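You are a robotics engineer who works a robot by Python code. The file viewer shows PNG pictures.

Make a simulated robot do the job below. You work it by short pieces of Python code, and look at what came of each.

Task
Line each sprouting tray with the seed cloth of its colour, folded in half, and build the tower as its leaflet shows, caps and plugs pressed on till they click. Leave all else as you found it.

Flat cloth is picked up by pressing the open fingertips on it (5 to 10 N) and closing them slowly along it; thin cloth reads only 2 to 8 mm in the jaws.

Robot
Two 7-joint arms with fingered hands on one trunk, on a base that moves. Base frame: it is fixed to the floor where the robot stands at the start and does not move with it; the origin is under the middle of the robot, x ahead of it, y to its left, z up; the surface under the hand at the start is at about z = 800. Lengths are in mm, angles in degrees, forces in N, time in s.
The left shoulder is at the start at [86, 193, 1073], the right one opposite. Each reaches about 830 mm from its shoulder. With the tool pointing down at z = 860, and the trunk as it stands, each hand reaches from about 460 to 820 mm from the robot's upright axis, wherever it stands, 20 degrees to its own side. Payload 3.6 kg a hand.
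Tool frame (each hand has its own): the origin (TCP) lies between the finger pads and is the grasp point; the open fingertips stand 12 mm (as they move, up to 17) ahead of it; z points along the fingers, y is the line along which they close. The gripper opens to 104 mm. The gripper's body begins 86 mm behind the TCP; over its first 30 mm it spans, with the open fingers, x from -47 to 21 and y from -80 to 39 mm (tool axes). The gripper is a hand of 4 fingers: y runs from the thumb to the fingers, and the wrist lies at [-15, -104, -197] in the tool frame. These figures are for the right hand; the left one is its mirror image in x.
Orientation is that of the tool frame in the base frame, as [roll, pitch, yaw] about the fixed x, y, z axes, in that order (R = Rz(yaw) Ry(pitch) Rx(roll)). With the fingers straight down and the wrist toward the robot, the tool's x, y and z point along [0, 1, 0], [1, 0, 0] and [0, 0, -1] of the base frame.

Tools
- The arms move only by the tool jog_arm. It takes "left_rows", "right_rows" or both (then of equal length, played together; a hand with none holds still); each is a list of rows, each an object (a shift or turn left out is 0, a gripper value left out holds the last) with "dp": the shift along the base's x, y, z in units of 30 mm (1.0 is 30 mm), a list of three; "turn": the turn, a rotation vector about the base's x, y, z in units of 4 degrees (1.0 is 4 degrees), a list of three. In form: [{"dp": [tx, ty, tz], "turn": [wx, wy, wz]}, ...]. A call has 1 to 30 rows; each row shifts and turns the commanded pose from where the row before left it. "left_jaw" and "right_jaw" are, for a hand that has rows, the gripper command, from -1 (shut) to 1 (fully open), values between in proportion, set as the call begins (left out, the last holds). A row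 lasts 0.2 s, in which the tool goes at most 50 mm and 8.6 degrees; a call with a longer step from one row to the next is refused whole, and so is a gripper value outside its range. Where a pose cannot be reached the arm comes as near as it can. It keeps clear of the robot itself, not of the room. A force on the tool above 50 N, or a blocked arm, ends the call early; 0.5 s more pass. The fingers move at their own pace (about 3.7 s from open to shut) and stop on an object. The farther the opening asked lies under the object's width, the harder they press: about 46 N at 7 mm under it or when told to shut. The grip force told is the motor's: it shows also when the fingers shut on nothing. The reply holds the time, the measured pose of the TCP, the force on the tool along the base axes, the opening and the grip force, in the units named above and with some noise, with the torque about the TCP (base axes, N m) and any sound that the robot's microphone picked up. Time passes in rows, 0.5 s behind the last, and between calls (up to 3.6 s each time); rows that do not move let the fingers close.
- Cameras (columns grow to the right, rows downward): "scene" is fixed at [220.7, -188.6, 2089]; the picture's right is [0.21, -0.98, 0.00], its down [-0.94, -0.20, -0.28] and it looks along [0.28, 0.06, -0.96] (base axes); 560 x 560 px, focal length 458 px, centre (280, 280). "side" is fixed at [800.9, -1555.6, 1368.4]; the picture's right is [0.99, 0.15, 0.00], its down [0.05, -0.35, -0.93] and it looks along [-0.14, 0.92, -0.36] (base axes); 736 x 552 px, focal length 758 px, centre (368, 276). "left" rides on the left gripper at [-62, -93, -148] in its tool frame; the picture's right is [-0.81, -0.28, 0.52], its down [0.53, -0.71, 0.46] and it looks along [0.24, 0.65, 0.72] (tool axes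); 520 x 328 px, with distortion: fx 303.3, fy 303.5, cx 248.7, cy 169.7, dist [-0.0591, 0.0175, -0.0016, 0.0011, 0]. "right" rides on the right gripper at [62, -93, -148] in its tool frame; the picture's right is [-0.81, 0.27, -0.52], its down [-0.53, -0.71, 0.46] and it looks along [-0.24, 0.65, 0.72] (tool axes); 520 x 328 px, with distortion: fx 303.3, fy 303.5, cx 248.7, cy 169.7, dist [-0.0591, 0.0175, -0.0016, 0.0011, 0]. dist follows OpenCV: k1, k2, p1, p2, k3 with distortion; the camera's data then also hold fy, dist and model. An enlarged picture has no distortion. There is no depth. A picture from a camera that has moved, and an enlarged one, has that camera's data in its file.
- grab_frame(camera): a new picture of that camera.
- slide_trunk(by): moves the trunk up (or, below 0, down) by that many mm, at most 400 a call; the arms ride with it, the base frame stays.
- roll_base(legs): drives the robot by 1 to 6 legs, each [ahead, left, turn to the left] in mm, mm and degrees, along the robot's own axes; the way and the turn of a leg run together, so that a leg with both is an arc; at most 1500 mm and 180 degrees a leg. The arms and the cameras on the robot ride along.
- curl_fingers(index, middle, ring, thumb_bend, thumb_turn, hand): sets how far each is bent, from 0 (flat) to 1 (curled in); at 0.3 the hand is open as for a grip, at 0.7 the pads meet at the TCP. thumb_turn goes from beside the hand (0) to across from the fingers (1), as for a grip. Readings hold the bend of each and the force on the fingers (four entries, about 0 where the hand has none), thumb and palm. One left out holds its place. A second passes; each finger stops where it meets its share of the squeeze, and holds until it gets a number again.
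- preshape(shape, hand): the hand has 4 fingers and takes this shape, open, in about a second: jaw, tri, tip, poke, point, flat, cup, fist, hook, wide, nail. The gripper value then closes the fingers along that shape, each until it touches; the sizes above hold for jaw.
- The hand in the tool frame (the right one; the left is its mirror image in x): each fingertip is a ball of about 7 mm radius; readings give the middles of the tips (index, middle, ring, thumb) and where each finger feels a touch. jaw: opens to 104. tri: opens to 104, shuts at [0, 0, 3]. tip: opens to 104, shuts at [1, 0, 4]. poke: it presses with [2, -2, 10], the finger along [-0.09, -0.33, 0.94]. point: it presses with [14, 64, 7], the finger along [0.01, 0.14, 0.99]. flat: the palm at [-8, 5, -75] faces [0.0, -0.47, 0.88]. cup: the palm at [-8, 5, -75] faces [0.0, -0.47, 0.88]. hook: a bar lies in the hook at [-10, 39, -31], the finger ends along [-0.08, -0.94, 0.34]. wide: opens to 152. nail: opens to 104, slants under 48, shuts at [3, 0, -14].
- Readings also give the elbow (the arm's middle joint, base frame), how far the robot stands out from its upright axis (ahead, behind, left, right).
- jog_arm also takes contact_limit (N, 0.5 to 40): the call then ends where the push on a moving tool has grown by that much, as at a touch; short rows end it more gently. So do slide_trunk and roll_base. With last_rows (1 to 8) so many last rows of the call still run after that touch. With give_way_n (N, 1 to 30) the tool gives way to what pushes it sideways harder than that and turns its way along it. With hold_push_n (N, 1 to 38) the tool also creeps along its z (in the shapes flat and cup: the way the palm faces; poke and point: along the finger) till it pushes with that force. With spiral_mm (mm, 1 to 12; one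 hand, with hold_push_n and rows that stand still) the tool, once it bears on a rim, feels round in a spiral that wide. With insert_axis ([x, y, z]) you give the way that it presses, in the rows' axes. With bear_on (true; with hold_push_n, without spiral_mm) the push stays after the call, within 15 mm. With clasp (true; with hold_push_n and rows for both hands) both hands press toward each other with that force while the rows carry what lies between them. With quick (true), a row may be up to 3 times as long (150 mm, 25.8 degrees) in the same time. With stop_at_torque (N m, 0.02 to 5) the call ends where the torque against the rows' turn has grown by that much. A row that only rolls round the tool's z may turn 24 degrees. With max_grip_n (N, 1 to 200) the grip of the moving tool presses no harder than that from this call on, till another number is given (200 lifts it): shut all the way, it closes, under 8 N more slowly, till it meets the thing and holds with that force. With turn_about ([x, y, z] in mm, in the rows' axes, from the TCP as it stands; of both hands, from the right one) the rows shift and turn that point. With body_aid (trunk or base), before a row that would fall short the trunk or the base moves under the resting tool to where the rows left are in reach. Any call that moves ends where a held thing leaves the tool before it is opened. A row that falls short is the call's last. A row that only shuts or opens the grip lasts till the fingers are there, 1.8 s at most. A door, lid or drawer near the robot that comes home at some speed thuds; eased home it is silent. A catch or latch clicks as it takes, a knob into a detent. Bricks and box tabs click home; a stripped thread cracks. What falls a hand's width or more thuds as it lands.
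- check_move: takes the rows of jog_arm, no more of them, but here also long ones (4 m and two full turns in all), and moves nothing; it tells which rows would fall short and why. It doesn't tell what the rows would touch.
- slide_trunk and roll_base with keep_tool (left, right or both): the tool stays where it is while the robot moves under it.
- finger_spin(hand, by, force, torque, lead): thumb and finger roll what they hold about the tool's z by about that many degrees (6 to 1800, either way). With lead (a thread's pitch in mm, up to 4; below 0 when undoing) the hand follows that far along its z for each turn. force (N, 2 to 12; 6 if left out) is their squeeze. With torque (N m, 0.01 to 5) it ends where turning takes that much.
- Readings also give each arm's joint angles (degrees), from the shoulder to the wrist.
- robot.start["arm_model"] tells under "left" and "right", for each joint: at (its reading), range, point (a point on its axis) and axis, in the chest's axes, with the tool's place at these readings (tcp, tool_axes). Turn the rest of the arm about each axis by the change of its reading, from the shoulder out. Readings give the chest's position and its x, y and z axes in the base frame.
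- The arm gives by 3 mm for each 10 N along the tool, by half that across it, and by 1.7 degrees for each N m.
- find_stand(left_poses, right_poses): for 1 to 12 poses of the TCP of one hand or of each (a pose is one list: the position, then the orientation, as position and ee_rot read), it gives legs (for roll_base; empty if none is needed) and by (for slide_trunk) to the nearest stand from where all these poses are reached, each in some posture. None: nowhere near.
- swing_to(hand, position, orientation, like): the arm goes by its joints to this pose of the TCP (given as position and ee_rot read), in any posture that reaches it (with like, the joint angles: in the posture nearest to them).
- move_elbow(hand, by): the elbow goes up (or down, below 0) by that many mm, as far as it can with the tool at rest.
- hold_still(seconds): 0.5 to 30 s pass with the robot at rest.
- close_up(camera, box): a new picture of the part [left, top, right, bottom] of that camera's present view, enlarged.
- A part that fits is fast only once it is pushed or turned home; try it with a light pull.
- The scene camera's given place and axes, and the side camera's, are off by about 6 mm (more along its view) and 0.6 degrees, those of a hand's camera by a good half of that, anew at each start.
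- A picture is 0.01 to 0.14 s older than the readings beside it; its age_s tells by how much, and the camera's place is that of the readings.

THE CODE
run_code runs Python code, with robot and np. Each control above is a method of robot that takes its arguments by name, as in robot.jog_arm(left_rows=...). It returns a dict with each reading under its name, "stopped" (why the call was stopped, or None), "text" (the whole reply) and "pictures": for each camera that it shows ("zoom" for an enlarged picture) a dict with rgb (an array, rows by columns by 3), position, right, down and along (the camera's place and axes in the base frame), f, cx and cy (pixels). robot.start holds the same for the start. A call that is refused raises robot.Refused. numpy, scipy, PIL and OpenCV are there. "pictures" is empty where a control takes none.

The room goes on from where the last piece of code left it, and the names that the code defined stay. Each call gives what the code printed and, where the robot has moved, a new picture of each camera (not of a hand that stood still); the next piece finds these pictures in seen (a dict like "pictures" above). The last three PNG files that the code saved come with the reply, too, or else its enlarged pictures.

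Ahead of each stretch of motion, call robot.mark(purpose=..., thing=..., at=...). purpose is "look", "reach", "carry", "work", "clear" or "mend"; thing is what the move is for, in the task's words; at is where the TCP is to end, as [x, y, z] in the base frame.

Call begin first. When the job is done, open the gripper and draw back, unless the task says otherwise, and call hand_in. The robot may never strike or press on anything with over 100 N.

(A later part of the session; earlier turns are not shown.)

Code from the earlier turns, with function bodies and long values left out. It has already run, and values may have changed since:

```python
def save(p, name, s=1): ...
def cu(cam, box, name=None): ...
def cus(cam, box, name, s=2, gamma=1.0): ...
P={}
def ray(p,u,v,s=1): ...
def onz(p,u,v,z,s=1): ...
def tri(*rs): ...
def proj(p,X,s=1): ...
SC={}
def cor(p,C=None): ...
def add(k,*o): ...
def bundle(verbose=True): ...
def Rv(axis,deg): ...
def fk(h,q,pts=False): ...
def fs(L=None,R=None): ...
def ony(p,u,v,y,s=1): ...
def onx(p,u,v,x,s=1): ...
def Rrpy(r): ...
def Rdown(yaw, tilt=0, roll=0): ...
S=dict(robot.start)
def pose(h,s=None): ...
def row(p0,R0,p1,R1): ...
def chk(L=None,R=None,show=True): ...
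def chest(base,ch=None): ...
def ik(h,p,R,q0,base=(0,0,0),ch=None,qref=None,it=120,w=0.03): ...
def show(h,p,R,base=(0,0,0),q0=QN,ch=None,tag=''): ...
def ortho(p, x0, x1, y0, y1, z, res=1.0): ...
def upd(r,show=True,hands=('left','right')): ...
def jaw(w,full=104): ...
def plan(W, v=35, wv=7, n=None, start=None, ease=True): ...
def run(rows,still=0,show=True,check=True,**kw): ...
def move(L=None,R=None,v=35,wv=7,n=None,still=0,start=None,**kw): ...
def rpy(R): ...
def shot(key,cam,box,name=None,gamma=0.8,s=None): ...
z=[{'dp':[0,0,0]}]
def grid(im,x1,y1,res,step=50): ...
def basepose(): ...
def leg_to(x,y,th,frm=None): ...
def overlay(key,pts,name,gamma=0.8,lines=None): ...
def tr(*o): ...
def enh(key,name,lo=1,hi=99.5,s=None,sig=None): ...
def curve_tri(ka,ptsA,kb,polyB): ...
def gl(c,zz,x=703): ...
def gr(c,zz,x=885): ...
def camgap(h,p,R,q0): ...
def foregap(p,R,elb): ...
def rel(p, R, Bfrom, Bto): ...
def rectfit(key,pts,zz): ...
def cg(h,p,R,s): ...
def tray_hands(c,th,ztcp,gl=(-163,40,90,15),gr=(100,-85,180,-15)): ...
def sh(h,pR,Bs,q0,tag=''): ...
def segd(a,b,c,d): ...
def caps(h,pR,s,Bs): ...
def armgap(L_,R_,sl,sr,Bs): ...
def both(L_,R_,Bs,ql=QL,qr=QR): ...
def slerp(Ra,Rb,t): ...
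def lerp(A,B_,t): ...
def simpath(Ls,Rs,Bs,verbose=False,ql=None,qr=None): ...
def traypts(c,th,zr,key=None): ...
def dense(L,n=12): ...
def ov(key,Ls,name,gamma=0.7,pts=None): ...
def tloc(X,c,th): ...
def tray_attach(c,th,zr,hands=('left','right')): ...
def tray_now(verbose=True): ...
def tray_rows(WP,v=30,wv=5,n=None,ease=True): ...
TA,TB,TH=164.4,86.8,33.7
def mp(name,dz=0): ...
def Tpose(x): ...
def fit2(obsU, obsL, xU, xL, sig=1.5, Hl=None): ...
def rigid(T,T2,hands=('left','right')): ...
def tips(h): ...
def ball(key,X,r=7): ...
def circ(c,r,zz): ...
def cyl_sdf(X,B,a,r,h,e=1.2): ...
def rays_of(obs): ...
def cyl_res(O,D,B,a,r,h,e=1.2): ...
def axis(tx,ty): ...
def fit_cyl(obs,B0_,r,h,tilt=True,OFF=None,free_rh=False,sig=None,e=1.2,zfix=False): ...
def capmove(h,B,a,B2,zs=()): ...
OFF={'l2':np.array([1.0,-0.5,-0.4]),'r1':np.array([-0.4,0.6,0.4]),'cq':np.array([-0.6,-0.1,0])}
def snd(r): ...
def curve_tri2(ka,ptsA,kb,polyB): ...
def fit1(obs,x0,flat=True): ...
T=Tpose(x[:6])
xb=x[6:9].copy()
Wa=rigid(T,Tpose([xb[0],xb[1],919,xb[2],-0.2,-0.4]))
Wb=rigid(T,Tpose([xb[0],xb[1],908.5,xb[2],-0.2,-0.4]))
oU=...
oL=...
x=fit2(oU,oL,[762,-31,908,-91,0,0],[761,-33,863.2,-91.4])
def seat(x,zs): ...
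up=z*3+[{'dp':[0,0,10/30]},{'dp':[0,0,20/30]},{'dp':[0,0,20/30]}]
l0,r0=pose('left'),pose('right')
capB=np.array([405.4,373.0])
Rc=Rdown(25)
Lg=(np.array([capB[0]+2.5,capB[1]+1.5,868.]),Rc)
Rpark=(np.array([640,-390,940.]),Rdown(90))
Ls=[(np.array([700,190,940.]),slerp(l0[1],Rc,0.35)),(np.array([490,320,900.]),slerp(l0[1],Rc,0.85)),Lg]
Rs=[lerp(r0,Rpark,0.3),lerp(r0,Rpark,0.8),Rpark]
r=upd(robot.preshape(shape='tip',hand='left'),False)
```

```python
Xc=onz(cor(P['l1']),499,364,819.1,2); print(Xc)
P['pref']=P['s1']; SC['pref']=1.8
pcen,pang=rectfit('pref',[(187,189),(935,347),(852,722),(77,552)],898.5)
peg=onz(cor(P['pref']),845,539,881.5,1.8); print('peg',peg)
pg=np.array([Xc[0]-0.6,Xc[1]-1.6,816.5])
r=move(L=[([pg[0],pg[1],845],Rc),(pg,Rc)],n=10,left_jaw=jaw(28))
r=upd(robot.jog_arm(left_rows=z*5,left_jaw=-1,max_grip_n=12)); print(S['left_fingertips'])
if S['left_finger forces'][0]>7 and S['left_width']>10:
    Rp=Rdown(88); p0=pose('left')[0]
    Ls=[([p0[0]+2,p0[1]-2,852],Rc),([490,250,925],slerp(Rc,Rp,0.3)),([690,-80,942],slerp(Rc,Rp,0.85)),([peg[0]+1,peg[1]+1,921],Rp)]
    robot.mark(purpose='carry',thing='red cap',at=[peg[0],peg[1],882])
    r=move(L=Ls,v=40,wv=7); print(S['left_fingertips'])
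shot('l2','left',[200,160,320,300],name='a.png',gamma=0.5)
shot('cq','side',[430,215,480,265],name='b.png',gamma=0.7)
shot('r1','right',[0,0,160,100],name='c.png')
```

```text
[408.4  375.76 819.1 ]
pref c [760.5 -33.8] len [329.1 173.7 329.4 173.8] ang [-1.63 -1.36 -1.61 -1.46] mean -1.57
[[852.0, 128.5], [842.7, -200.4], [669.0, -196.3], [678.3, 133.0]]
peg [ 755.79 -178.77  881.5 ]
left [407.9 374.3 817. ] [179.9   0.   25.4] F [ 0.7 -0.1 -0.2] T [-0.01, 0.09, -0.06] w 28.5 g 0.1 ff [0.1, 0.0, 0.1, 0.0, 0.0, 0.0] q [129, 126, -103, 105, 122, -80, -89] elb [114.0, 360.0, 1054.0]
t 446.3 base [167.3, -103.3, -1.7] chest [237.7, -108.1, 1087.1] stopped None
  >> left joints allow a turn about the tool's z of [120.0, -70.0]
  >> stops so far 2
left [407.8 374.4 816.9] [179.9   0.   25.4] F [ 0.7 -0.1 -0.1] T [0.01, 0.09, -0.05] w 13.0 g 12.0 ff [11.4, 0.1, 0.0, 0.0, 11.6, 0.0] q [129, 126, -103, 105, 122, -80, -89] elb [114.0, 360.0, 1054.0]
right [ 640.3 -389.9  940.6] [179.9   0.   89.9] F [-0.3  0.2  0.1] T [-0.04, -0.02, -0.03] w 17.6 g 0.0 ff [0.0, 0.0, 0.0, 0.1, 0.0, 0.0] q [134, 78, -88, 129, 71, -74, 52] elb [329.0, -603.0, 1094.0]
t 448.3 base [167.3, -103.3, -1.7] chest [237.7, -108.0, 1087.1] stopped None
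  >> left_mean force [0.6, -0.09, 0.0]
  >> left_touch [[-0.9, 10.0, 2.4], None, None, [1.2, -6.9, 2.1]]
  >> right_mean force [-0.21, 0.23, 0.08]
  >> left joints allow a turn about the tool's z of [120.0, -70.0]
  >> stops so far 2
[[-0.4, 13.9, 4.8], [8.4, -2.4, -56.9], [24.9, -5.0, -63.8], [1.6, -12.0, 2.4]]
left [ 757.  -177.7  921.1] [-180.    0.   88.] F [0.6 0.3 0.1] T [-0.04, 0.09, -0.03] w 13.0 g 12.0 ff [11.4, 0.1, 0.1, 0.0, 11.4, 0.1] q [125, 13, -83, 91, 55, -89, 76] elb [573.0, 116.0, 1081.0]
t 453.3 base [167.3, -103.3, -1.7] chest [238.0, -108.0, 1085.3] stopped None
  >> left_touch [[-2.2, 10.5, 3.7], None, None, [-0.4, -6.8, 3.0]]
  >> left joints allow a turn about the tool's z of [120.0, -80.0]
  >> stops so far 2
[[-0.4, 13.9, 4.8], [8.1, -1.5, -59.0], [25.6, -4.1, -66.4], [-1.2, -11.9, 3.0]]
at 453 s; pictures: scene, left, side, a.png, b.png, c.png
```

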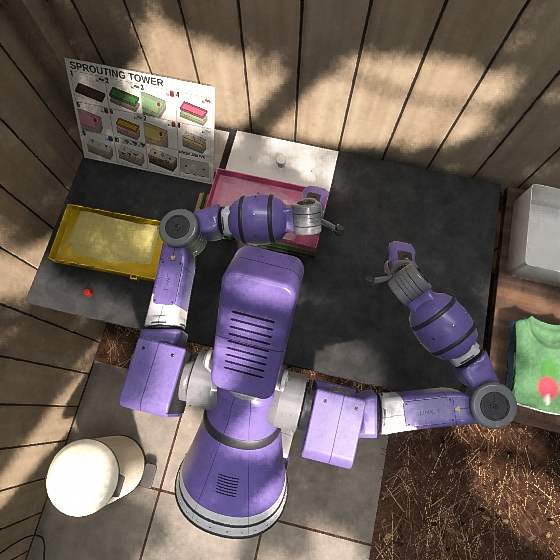

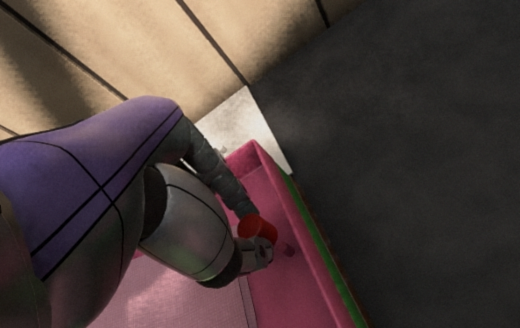

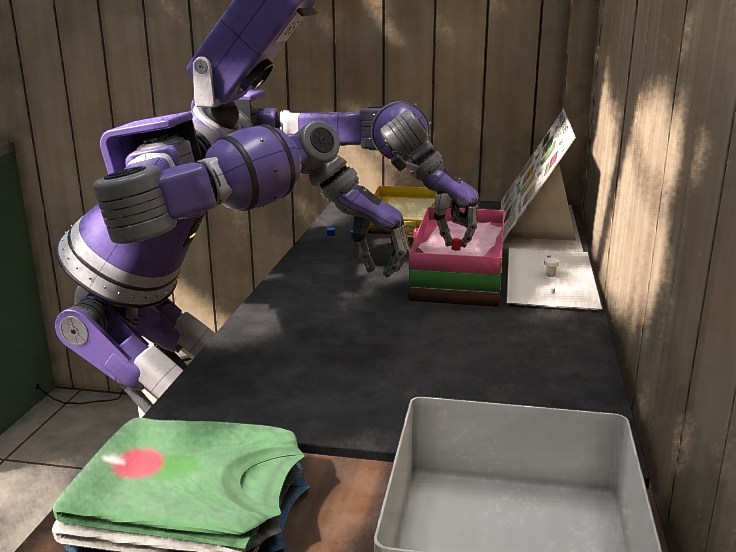

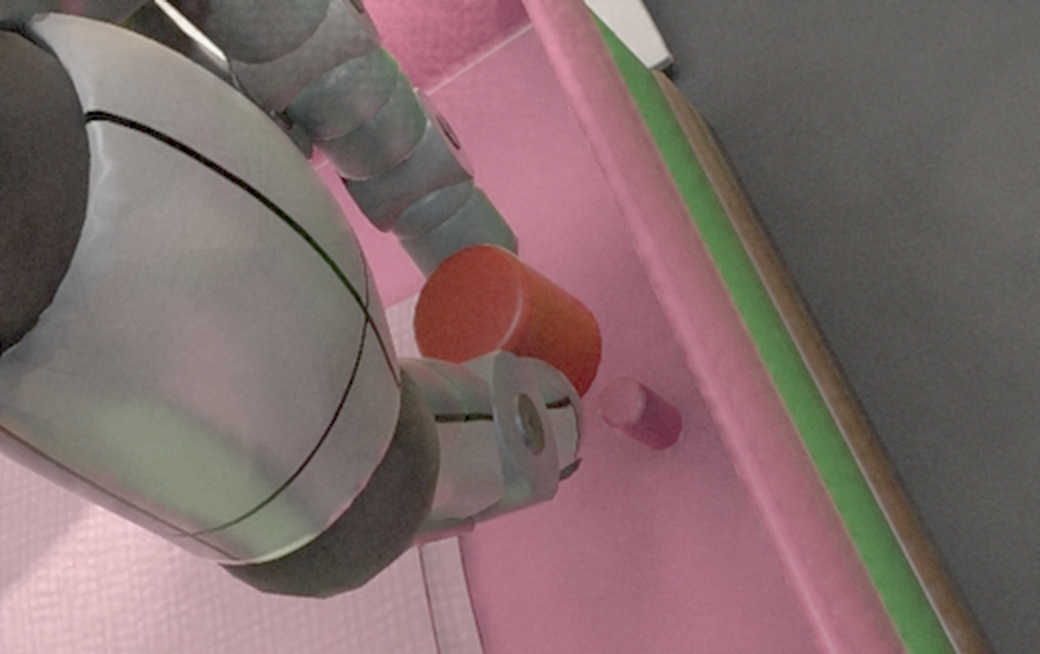

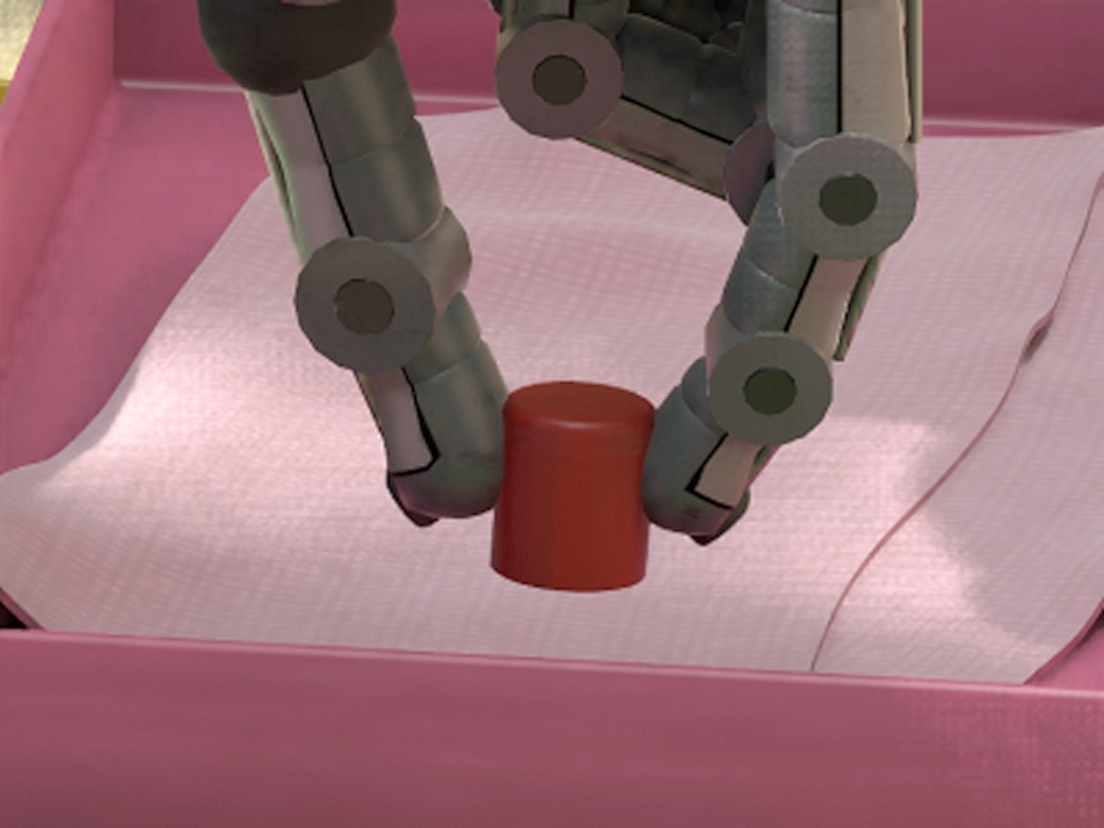

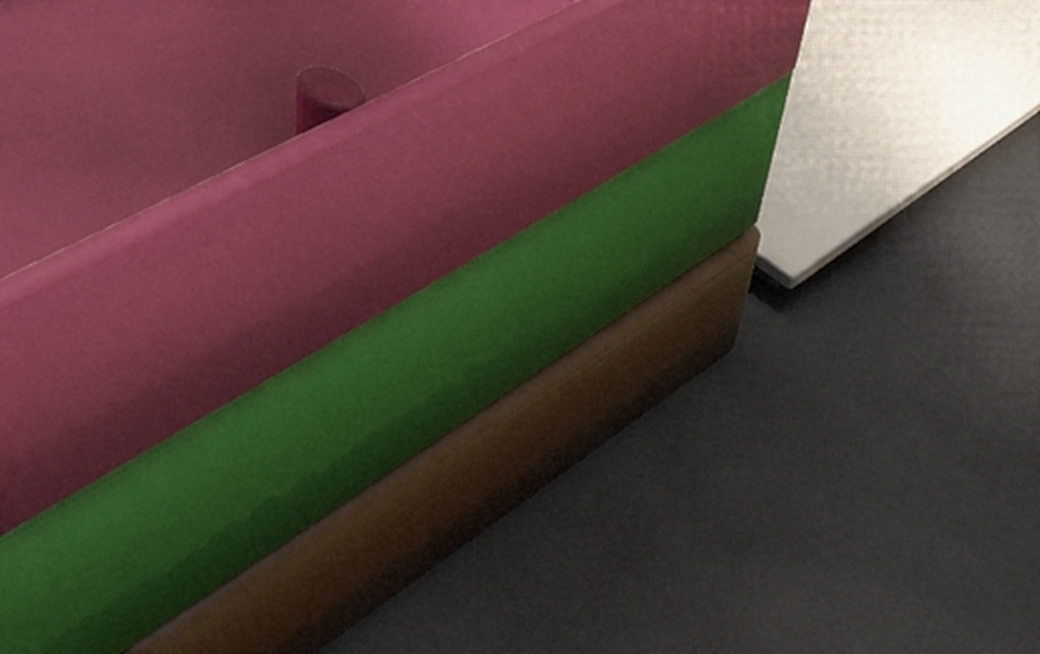

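```python
oc={'l2':[(414,322),(421,288),(447,259),(482,245),(512,254),(550,279),(584,305),(602,340),(598,374)],
    'cq':[(575,381),(520,390),(640,394),(657,412),(503,408),(491,562),(515,581),(575,591),(625,587),(646,570),(648,535)]}
p0=pose('left')[0]
xc=fit_cyl(oc,p0+[0,-1,-15],8.87,20.3,OFF=OFF)
xc=fit_cyl(oc,p0+[0,-1,-15],8.87,20.3,OFF=OFF,sig=0.7)
op={'l2':[(600,405),(606,386),(624,378),(645,389),(670,405),(682,427),(676,444),(660,450),(635,438),(610,423)]}
xq=fit_cyl(op,np.array([756,-179,867.0]),4.0,14,tilt=False,OFF=OFF,zfix=True,e=0.6)
print(tr(('l2',623,402),('r1',329,88)),tr(('l2',623,402),('pref',845,539)))
print(onz(cor(P['l2']),623,402,881,2)+OFF['l2'])
```

```text
B [ 755.64 -179.95  905.28] tilt [2.4 1.4] r,h 8.87 20.3 rms 0.13 
B [ 755.45 -180.23  905.67] tilt [2.4 1.4] r,h 8.87 20.3 rms 0.11 {'l2': [0.2, -0.1, -0.3], 'cq': [-0.2, 0.1, 0.3]}
B [ 756.05 -179.54  867.  ] tilt [ 0. -0.] r,h 3.99 14.0 rms 0.28 
(array([ 754.9 , -179.37,  881.72]), array([0., 0.])) (array([ 756.25, -178.72,  879.67]), array([0.3, 0.3]))
[ 756.23 -179.62  880.6 ]
at 453 s; pictures: none, as the robot has not moved
```

```python
def cap_on(h,xc,pegxy,ztop,zfloor,press=8):
    B=xc[:3]; a=axis(*xc[3:5]); W=capmove(h,B,a,pegxy,(ztop+12,ztop+4))
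    dz=pose(h)[0][2]-B[2]
    r=move(**{'L' if h=='left' else 'R':W},v=9,wv=2,show=False)
    n=int(round((ztop+4-zfloor)/2))
    r=upd(robot.jog_arm(**{h+'_rows':[{'dp':[0,0,-2/30]}]*n},contact_limit=6),hands=[h]); snd(r)
    zb=pose(h)[0][2]-dz; print('cap bottom',round(zb,1),'floor',zfloor)
    return r,zb
robot.mark(purpose='work',thing='red cap (press onto peg)',at=[757.5,-177,882])
r,zb=cap_on('left',xc,(756.1,-179.4),880.5,866.5)
if zb<872 and 'heard' not in r['text']:
    r=upd(robot.jog_arm(left_rows=[{'dp':[0,0,-1/30]}]*8,left_jaw=-1,max_grip_n=22,contact_limit=20),hands=['left']); snd(r)
shot('l2','left',[200,160,320,300],name='a.png',gamma=0.5)
shot('r1','right',[0,0,160,100],name='c.png')
```

```text
left [ 757.1 -177.9  886.1] [177.8  -1.5  88. ] F [ 0.2 -0.5  1.5] T [0.02, 0.06, 0.0] w 13.4 g 11.9 ff [11.5, 0.0, 0.0, 0.1, 11.7, 0.0] q [121, 13, -86, 92, 49, -87, 78] elb [573.0, 115.0, 1061.0]
t 457.1 base [167.3, -103.3, -1.7] chest [237.8, -108.0, 1085.3] stopped stopped in row 9 (left hand): the force on the tool changed by as much as was asked; the commanded pose now lies on the row's line, as far along as the tool got
  >> left_touch [[-2.0, 10.2, 3.2], None, None, [-0.5, -7.5, 2.7]]
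  >> left joints allow a turn about the tool's z of [120.0, -80.0]
  >> stops so far 2
  >> stopped in row 9 (left hand) the force on the tool changed by as much as was asked; the commanded pose now lies on the row's line, as far along as the tool got
[]
cap bottom 870.7 floor 866.5
left [ 756.6 -178.   884.4] [177.5  -1.3  88. ] F [ 0.8 -0.8 12.5] T [0.0, 0.07, -0.01] w 13.0 g 21.8 ff [23.1, 0.0, 0.1, 0.0, 22.7, 0.0] q [121, 13, -86, 93, 48, -87, 78] elb [573.0, 116.0, 1059.0]
t 458.9 base [167.3, -103.3, -1.7] chest [237.1, -108.0, 1085.4] stopped None
  >> left_touch [[-1.5, 10.5, 3.0], None, None, [-0.9, -7.1, 3.0]]
  >> left joints allow a turn about the tool's z of [120.0, -80.0]
  >> stops so far 2
[]
at 459 s; pictures: scene, left, side, a.png, c.png
```

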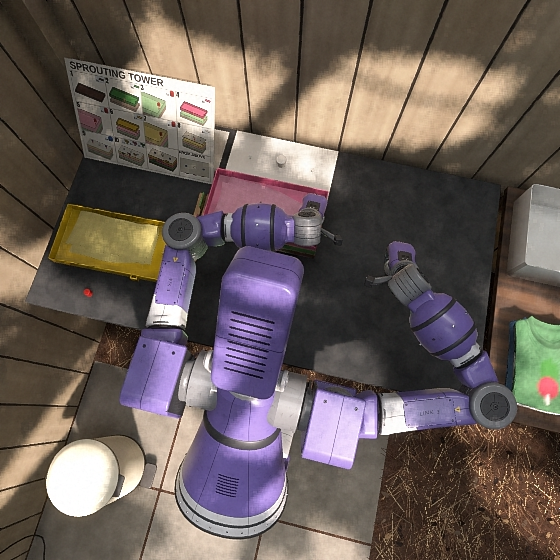

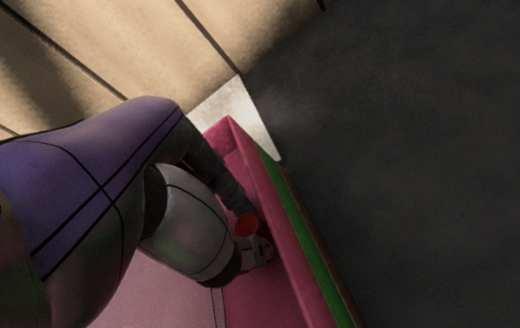

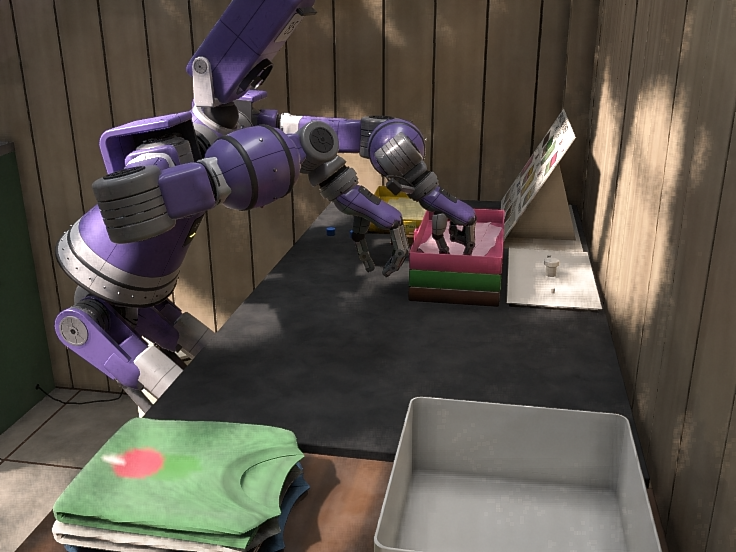

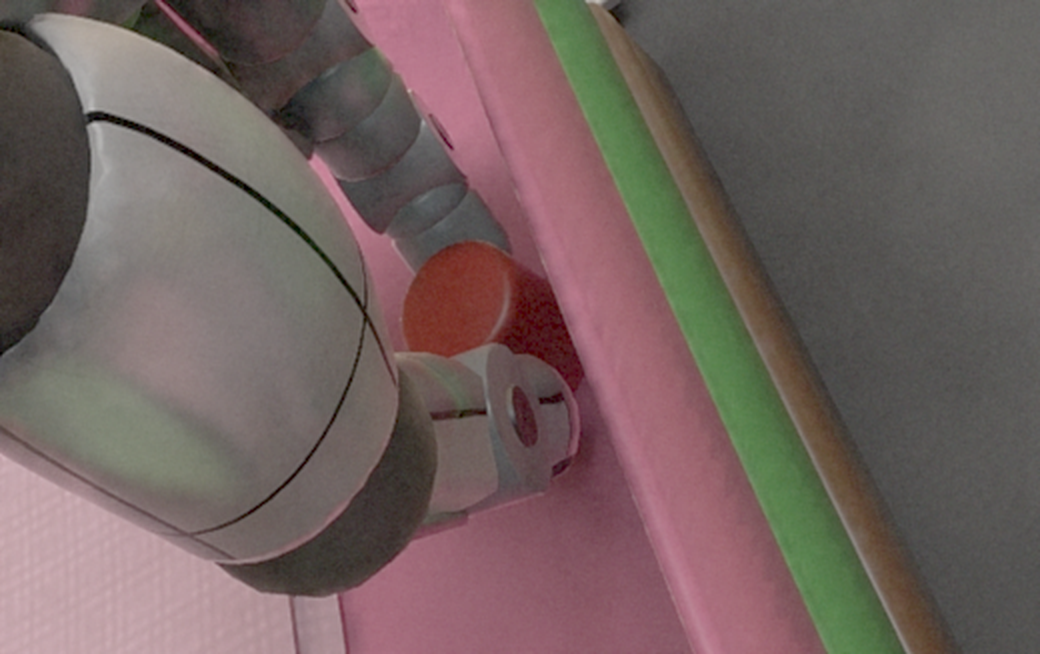

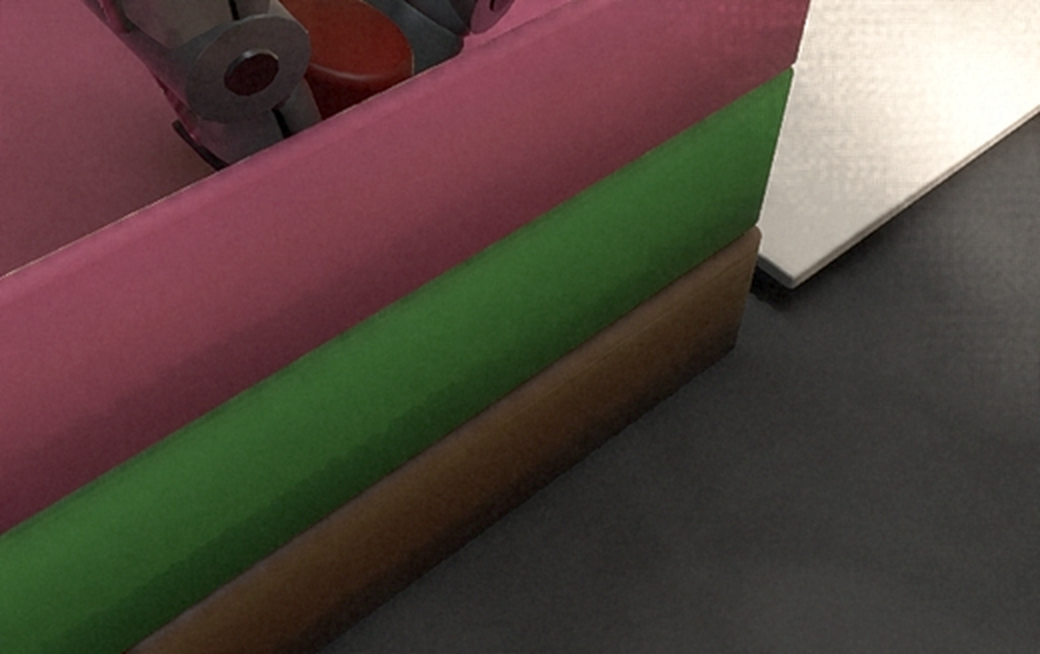

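```python
for k in range(3):
    r=upd(robot.jog_arm(left_rows=[{'dp':[0,0,-1.25/30]}]*4,left_jaw=-1,max_grip_n=26+4*k),hands=['left']); snd(r)
    if 'heard' in r['text'] or S['left_wrist_force'][2]>34: break
print(S['left_fingertips'])
shot('l2','left',[200,160,320,300],name='a.png',gamma=0.5)
```

```text
left [ 756.6 -178.   881. ] [177.7  -1.2  87.9] F [-1.4  0.8 16.4] T [-0.07, 0.27, -0.05] w 12.2 g 25.8 ff [25.6, 0.1, 0.0, 0.1, 37.5, 0.0] q [120, 13, -86, 92, 48, -87, 78] elb [573.0, 116.0, 1057.0]
t 460.0 base [167.3, -103.3, -1.7] chest [236.5, -107.8, 1085.5] stopped None
  >> left_touch [[-1.3, 9.7, 3.1], None, None, [-2.5, -9.3, 4.6]]
  >> left joints allow a turn about the tool's z of [120.0, -80.0]
  >> stops so far 2
[]
left [ 756.2 -178.7  880.6] [177.6  -1.   87.9] F [-2.3 -0.1 24.3] T [-0.05, 0.37, -0.02] w 12.0 g 30.1 ff [30.8, 0.0, 0.0, 0.1, 49.7, 0.1] q [120, 13, -86, 93, 48, -87, 78] elb [573.0, 116.0, 1056.0]
t 461.0 base [167.3, -103.3, -1.7] chest [236.2, -107.9, 1085.5] stopped None
  >> left_touch [[-0.9, 11.1, 2.2], None, None, [-1.8, -8.8, 6.6]]
  >> left joints allow a turn about the tool's z of [120.0, -80.0]
  >> stops so far 2
[]
left [ 755.5 -179.   880.2] [177.3  -0.9  87.8] F [-6.   1.6 30.8] T [-0.06, 0.25, -0.01] w 12.5 g 33.6 ff [37.4, 0.1, 0.0, 0.0, 51.3, 0.1] q [120, 13, -86, 93, 47, -87, 79] elb [572.0, 116.0, 1055.0]
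t 461.9 base [167.3, -103.3, -1.7] chest [235.3, -107.6, 1085.6] stopped None
  >> left_touch [[-1.0, 11.4, 5.7], None, None, [-2.8, -7.9, 4.7]]
  >> left joints allow a turn about the tool's z of [120.0, -80.0]
  >> stops so far 2
[]
[[0.4, 14.9, 3.8], [8.1, -1.5, -59.0], [25.6, -4.1, -66.4], [0.2, -9.4, 2.3]]
at 462 s; pictures: scene, left, side, a.png
```

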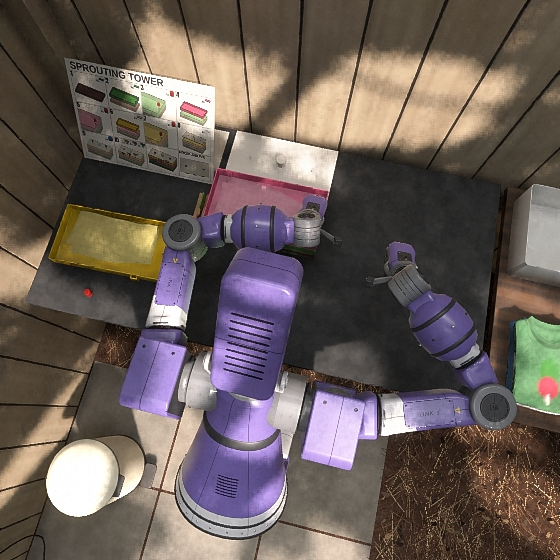

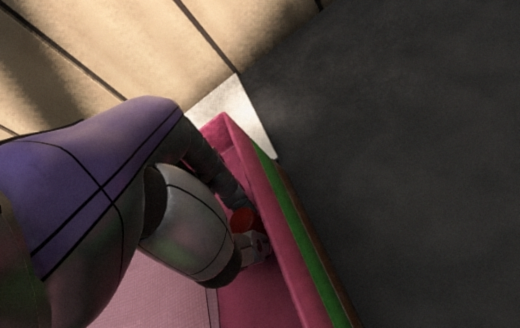

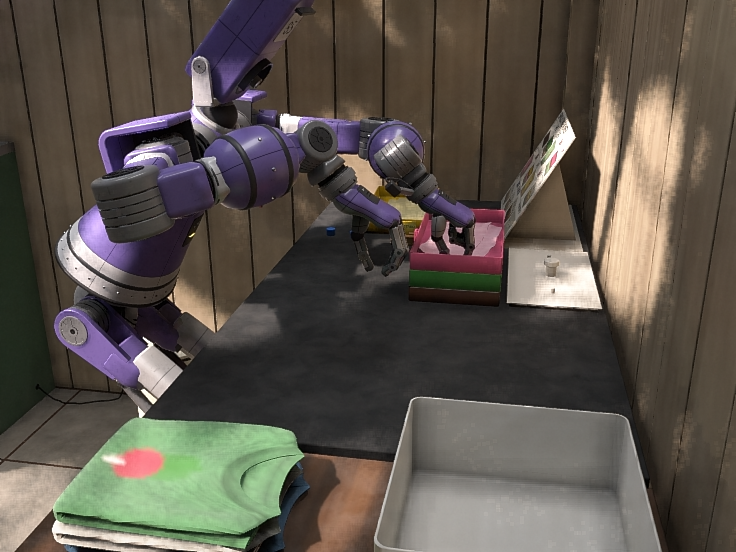

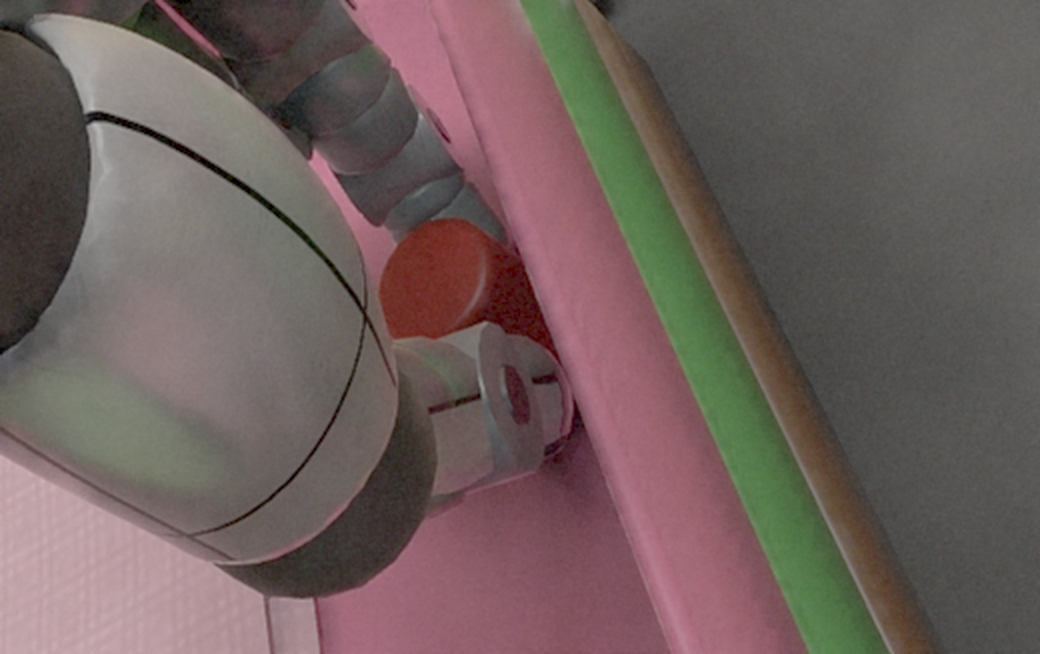

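```python
robot.mark(purpose='work',thing='red cap (press onto peg)',at=[757,-178.5,899])
r=upd(robot.jog_arm(left_rows=[{'dp':[0,0,6.5/30]}]*3,max_grip_n=15),hands=['left'])
r=upd(robot.jog_arm(left_rows=z*2+[{'dp':[0,0,3/30]},{'dp':[0,0,10/30]},{'dp':[0,0,12/30]}],left_jaw=jaw(25)),hands=['left'])
shot('l2','left',[200,160,320,300],name='a.png',gamma=0.5)
shot('r1','right',[0,0,160,100],name='c.png')
shot('cq','side',[430,220,480,270],name='b.png',gamma=0.7)
```

```text
left [ 756.9 -177.4  882.6] [177.9  -1.5  88. ] F [ 0.3 -0.2  2.1] T [0.01, 0.07, 0.0] w 12.0 g 14.9 ff [13.4, 0.0, 0.1, 0.0, 13.8, 0.0] q [120, 13, -85, 93, 48, -88, 78] elb [573.0, 116.0, 1057.0]
t 463.0 base [167.3, -103.3, -1.7] chest [237.9, -108.0, 1085.3] stopped None
  >> left_touch [[-0.3, 9.9, 3.5], None, None, [-0.6, -6.3, 2.7]]
  >> left joints allow a turn about the tool's z of [120.0, -80.0]
  >> stops so far 2
left [ 757.2 -177.1  907.6] [177.8  -1.5  88. ] F [0.5 0.3 0.3] T [-0.02, 0.09, -0.04] w 26.6 g 0.1 ff [0.2, 0.0, 0.0, 0.1, 0.0, 0.0] q [123, 13, -84, 92, 51, -89, 77] elb [573.0, 115.1, 1073.0]
t 465.3 base [167.3, -103.3, -1.7] chest [237.7, -108.1, 1086.3] stopped None
  >> left joints allow a turn about the tool's z of [120.0, -80.0]
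  >> stops so far 2
at 465 s; pictures: scene, left, side, a.png, c.png, b.png
```

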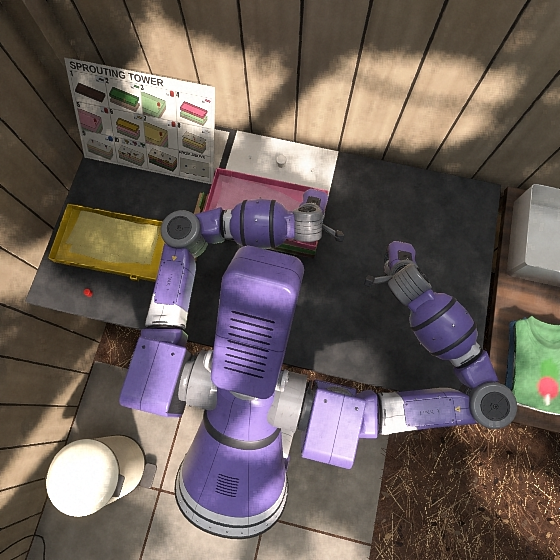

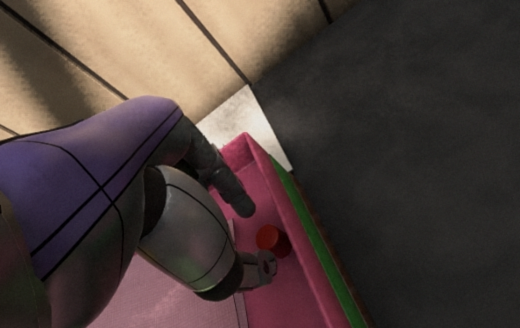

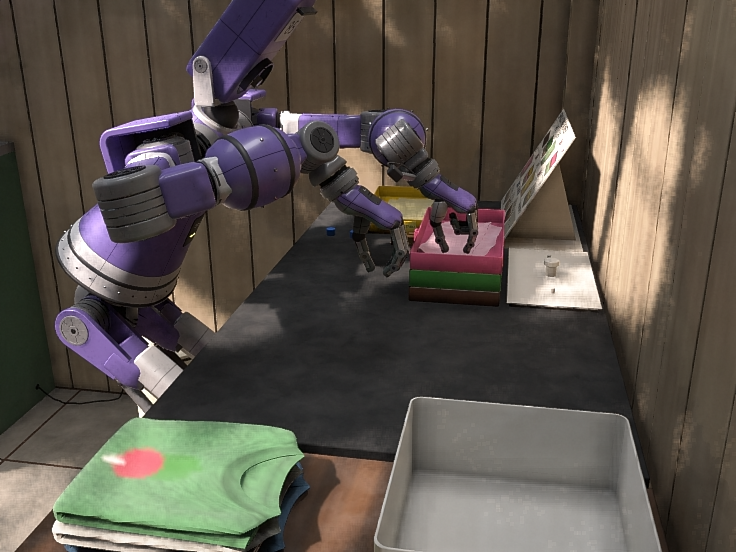

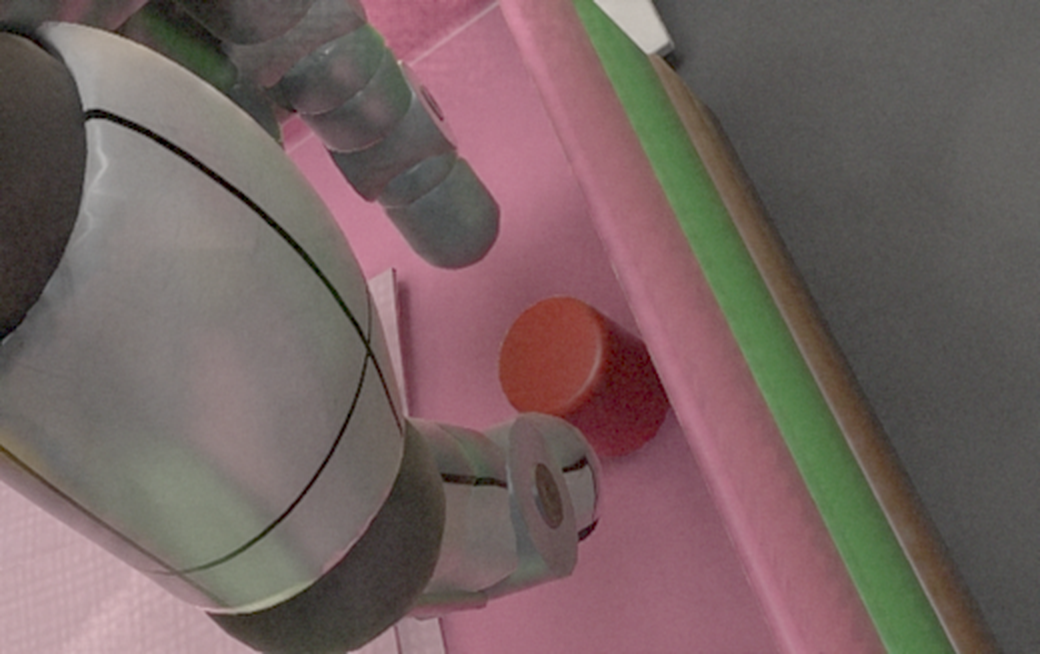

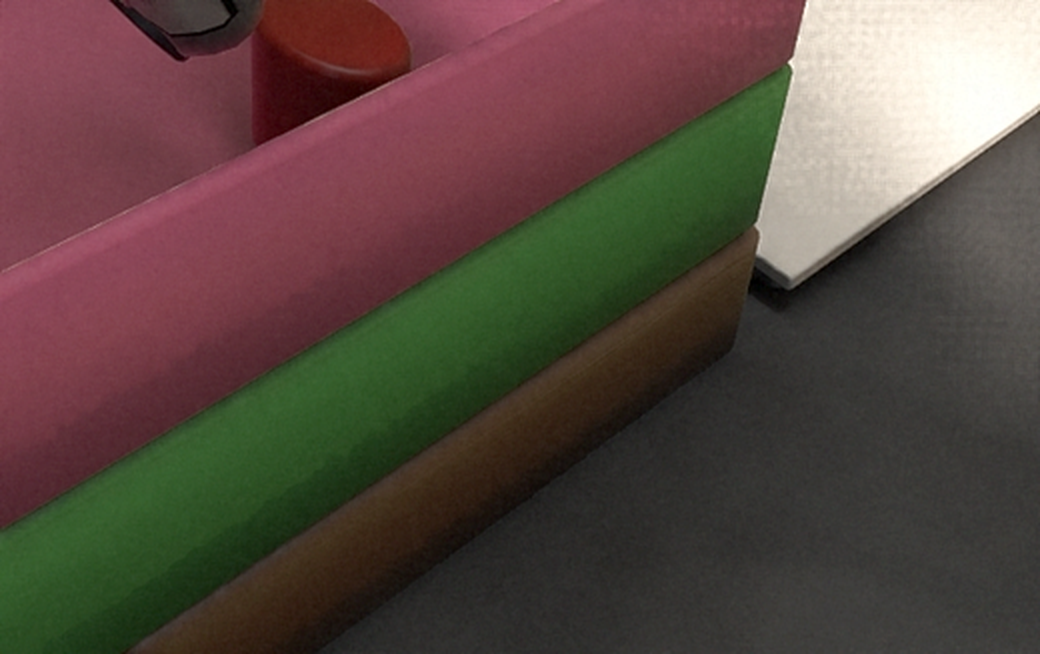

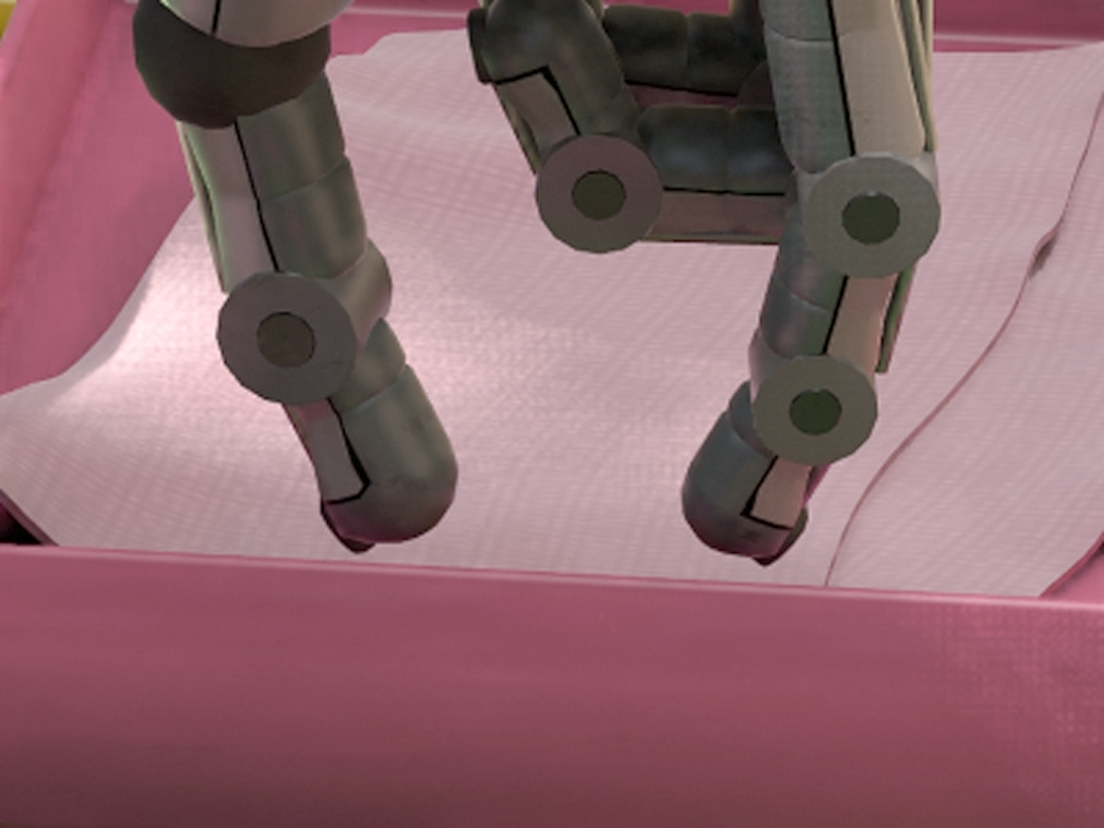

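```python
ct,e=tr(('l2',552,352),('r1',336,33)); print(ct,e)
r=upd(robot.jog_arm(left_rows=[{'dp':[0,-0.6/30,0]}]*2+z*4,left_jaw=-1,max_grip_n=15),hands=['left']); print(S['left_fingertips'],[t.round(1) for t in tips('left')[::3]])
r=upd(robot.jog_arm(left_rows=[{'dp':[0,0,-2.5/30]}]*6,contact_limit=8),hands=['left']); snd(r)
shot('l2','left',[200,160,320,300],name='a.png',gamma=0.5)
shot('r1','right',[0,0,160,100],name='c.png')
print(S['left_fingertips'])
```

```text
[ 758.61 -177.45  887.25] [0.1 0.1]
left [ 757.5 -178.1  907.3] [177.9  -1.5  88. ] F [0.6 0.1 0.2] T [0.0, 0.09, -0.02] w 0.0 g 3.0 ff [0.0, 0.1, 0.0, 0.1, 0.0, 0.0] q [123, 13, -84, 92, 51, -89, 77] elb [573.0, 114.0, 1072.0]
t 467.5 base [167.3, -103.3, -1.7] chest [237.8, -108.1, 1086.2] stopped None
  >> left_mean force [0.63, 0.19, 0.06]
  >> right_mean force [-0.41, 0.23, -0.11]
  >> left joints allow a turn about the tool's z of [120.0, -80.0]
  >> stops so far 2
[[-2.7, 3.5, 4.2], [9.8, -3.2, -53.3], [24.8, -6.1, -61.4], [0.1, -6.8, 2.8]] [array([ 761.1, -180.8,  903.2]), array([ 750.8, -177.7,  904.3])]
left [ 757.9 -179.   902.2] [177.5  -1.2  88.1] F [ 0.9 -0.2  1.6] T [-0.02, 0.07, -0.02] w 0.0 g 14.7 ff [0.0, 0.0, 0.0, 0.0, 0.0, 0.0] q [122, 13, -84, 92, 50, -88, 78] elb [573.0, 115.0, 1068.0]
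t 469.2 base [167.3, -103.3, -1.7] chest [237.7, -108.1, 1086.2] stopped stopped in row 6 (left hand): the force on the tool changed by as much as was asked; the commanded pose now lies on the row's line, as far along as the tool got
  >> left joints allow a turn about the tool's z of [120.0, -80.0]
  >> stops so far 2
  >> stopped in row 6 (left hand) the force on the tool changed by as much as was asked; the commanded pose now lies on the row's line, as far along as the tool got
[]
[[-1.7, 2.8, 4.0], [7.4, -2.4, -56.0], [24.7, -4.4, -63.4], [2.1, -4.8, 2.2]]
at 470 s; pictures: scene, left, side, a.png, c.png
```

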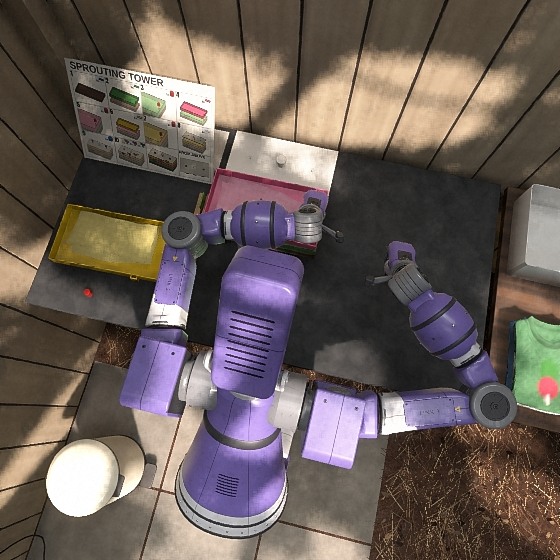

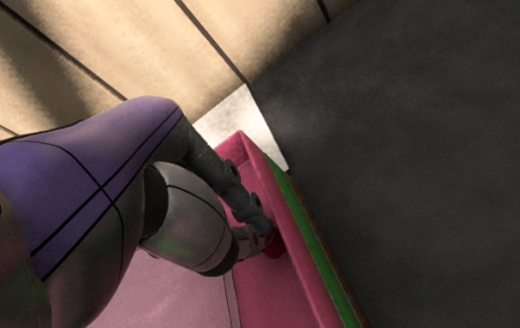

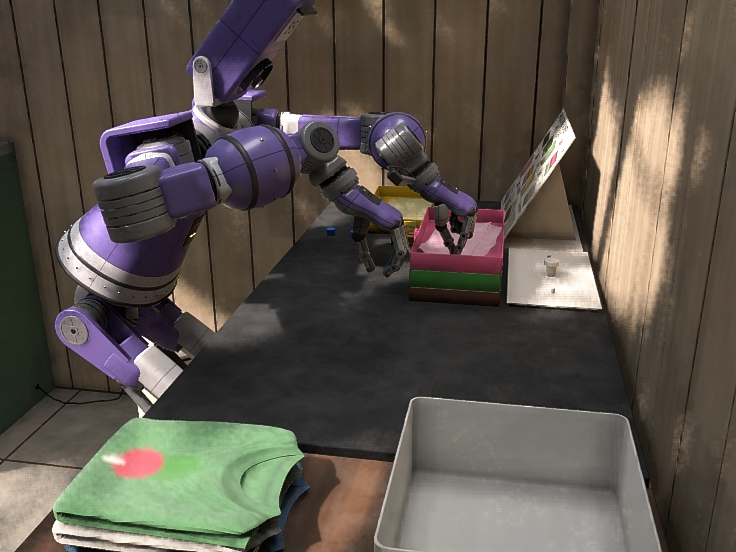

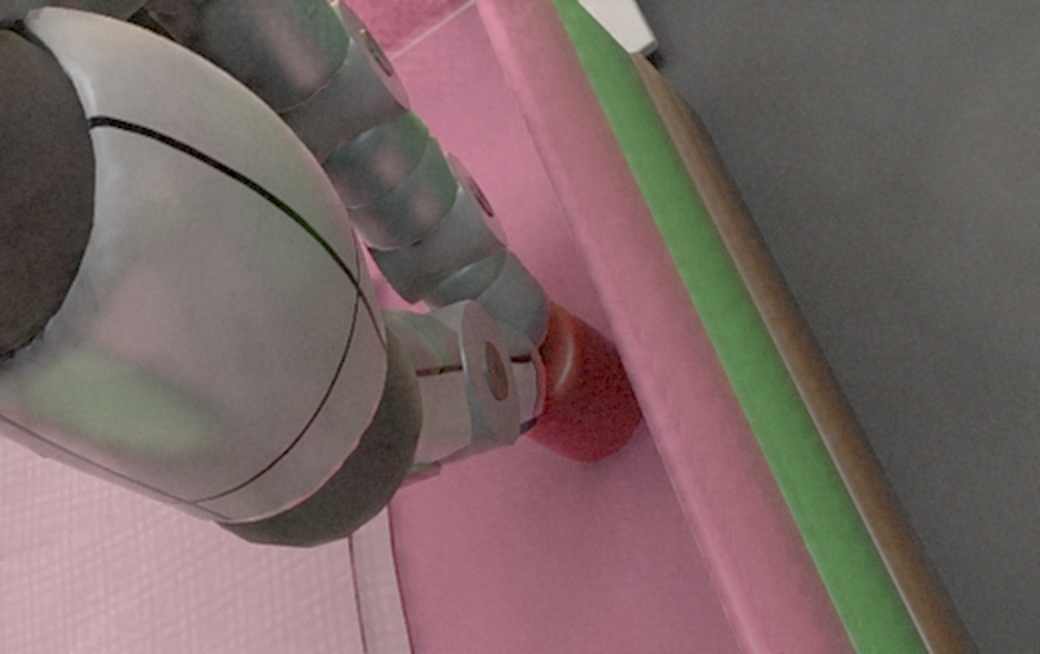

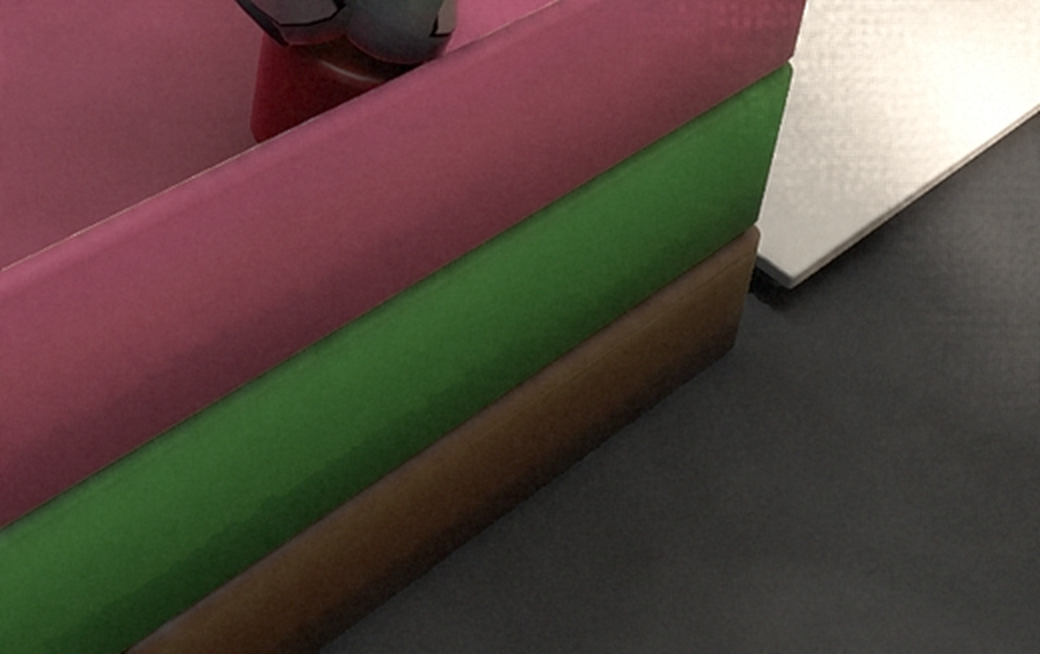

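```python
rows=[{'dp':[-1.0/30,0.8/30,0]},{'dp':[-0.8/30,0.7/30,-1/30]}]+[{'dp':[0,0.15/30,-2/30]}]*5
r=upd(robot.jog_arm(left_rows=rows),hands=['left']); snd(r)
for k in range(3):
    if 'heard' in r['text'] or S['left_wrist_force'][2]>33: break
    r=upd(robot.jog_arm(left_rows=[{'dp':[0,0.2/30,-1.7/30]}]*3),hands=['left']); snd(r)
shot('l2','left',[200,160,320,300],name='a.png',gamma=0.5)
shot('r1','right',[0,0,160,100],name='c.png')
print(S['left_fingertips'])
```

```text
left [ 755.7 -178.1  899.9] [177.2  -1.1  88.1] F [ 2.  -1.  14.8] T [-0.08, 0.03, -0.01] w 0.0 g 3.0 ff [18.9, 0.0, 0.0, 0.1, 0.0, 0.0] q [122, 13, -84, 93, 49, -88, 78] elb [573.0, 117.0, 1065.0]
t 471.5 base [167.3, -103.3, -1.7] chest [236.9, -108.0, 1086.3] stopped None
  >> left_touch [[-3.8, 1.6, 7.7], None, None, None]
  >> left joints allow a turn about the tool's z of [130.0, -80.0]
  >> stops so far 2
[]
left [ 756.4 -177.1  899. ] [176.9  -0.9  88.2] F [ 2.2  0.6 23.3] T [-0.08, 0.03, 0.01] w 0.0 g 3.1 ff [26.3, 0.1, 0.1, 0.0, 0.1, 0.0] q [121, 14, -84, 93, 48, -88, 78] elb [573.0, 118.0, 1064.0]
t 472.6 base [167.3, -103.3, -1.7] chest [236.4, -107.7, 1086.4] stopped None
  >> left_touch [[-3.3, 1.5, 8.1], None, None, None]
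  >> left joints allow a turn about the tool's z of [130.0, -80.0]
  >> stops so far 2
[]
left [ 757.8 -175.2  898.4] [176.7  -0.7  88.2] F [ 2.8  3.  29.2] T [-0.22, 0.0, 0.02] w 0.0 g 2.8 ff [31.8, 0.0, 0.0, 0.0, 0.0, 0.0] q [121, 14, -84, 93, 48, -88, 78] elb [572.0, 119.0, 1063.0]
t 473.7 base [167.3, -103.2, -1.7] chest [236.1, -107.4, 1086.4] stopped None
  >> left_touch [[-7.8, -0.3, 9.2], None, None, None]
  >> left joints allow a turn about the tool's z of [130.0, -80.0]
  >> heard snap
  >> stops so far 2
['heard: snap']
[[-4.8, -1.7, 0.9], [7.7, -3.6, -52.4], [24.9, -5.8, -59.4], [3.6, -10.6, 1.4]]
at 474 s; pictures: scene, left, side, a.png, c.png
```

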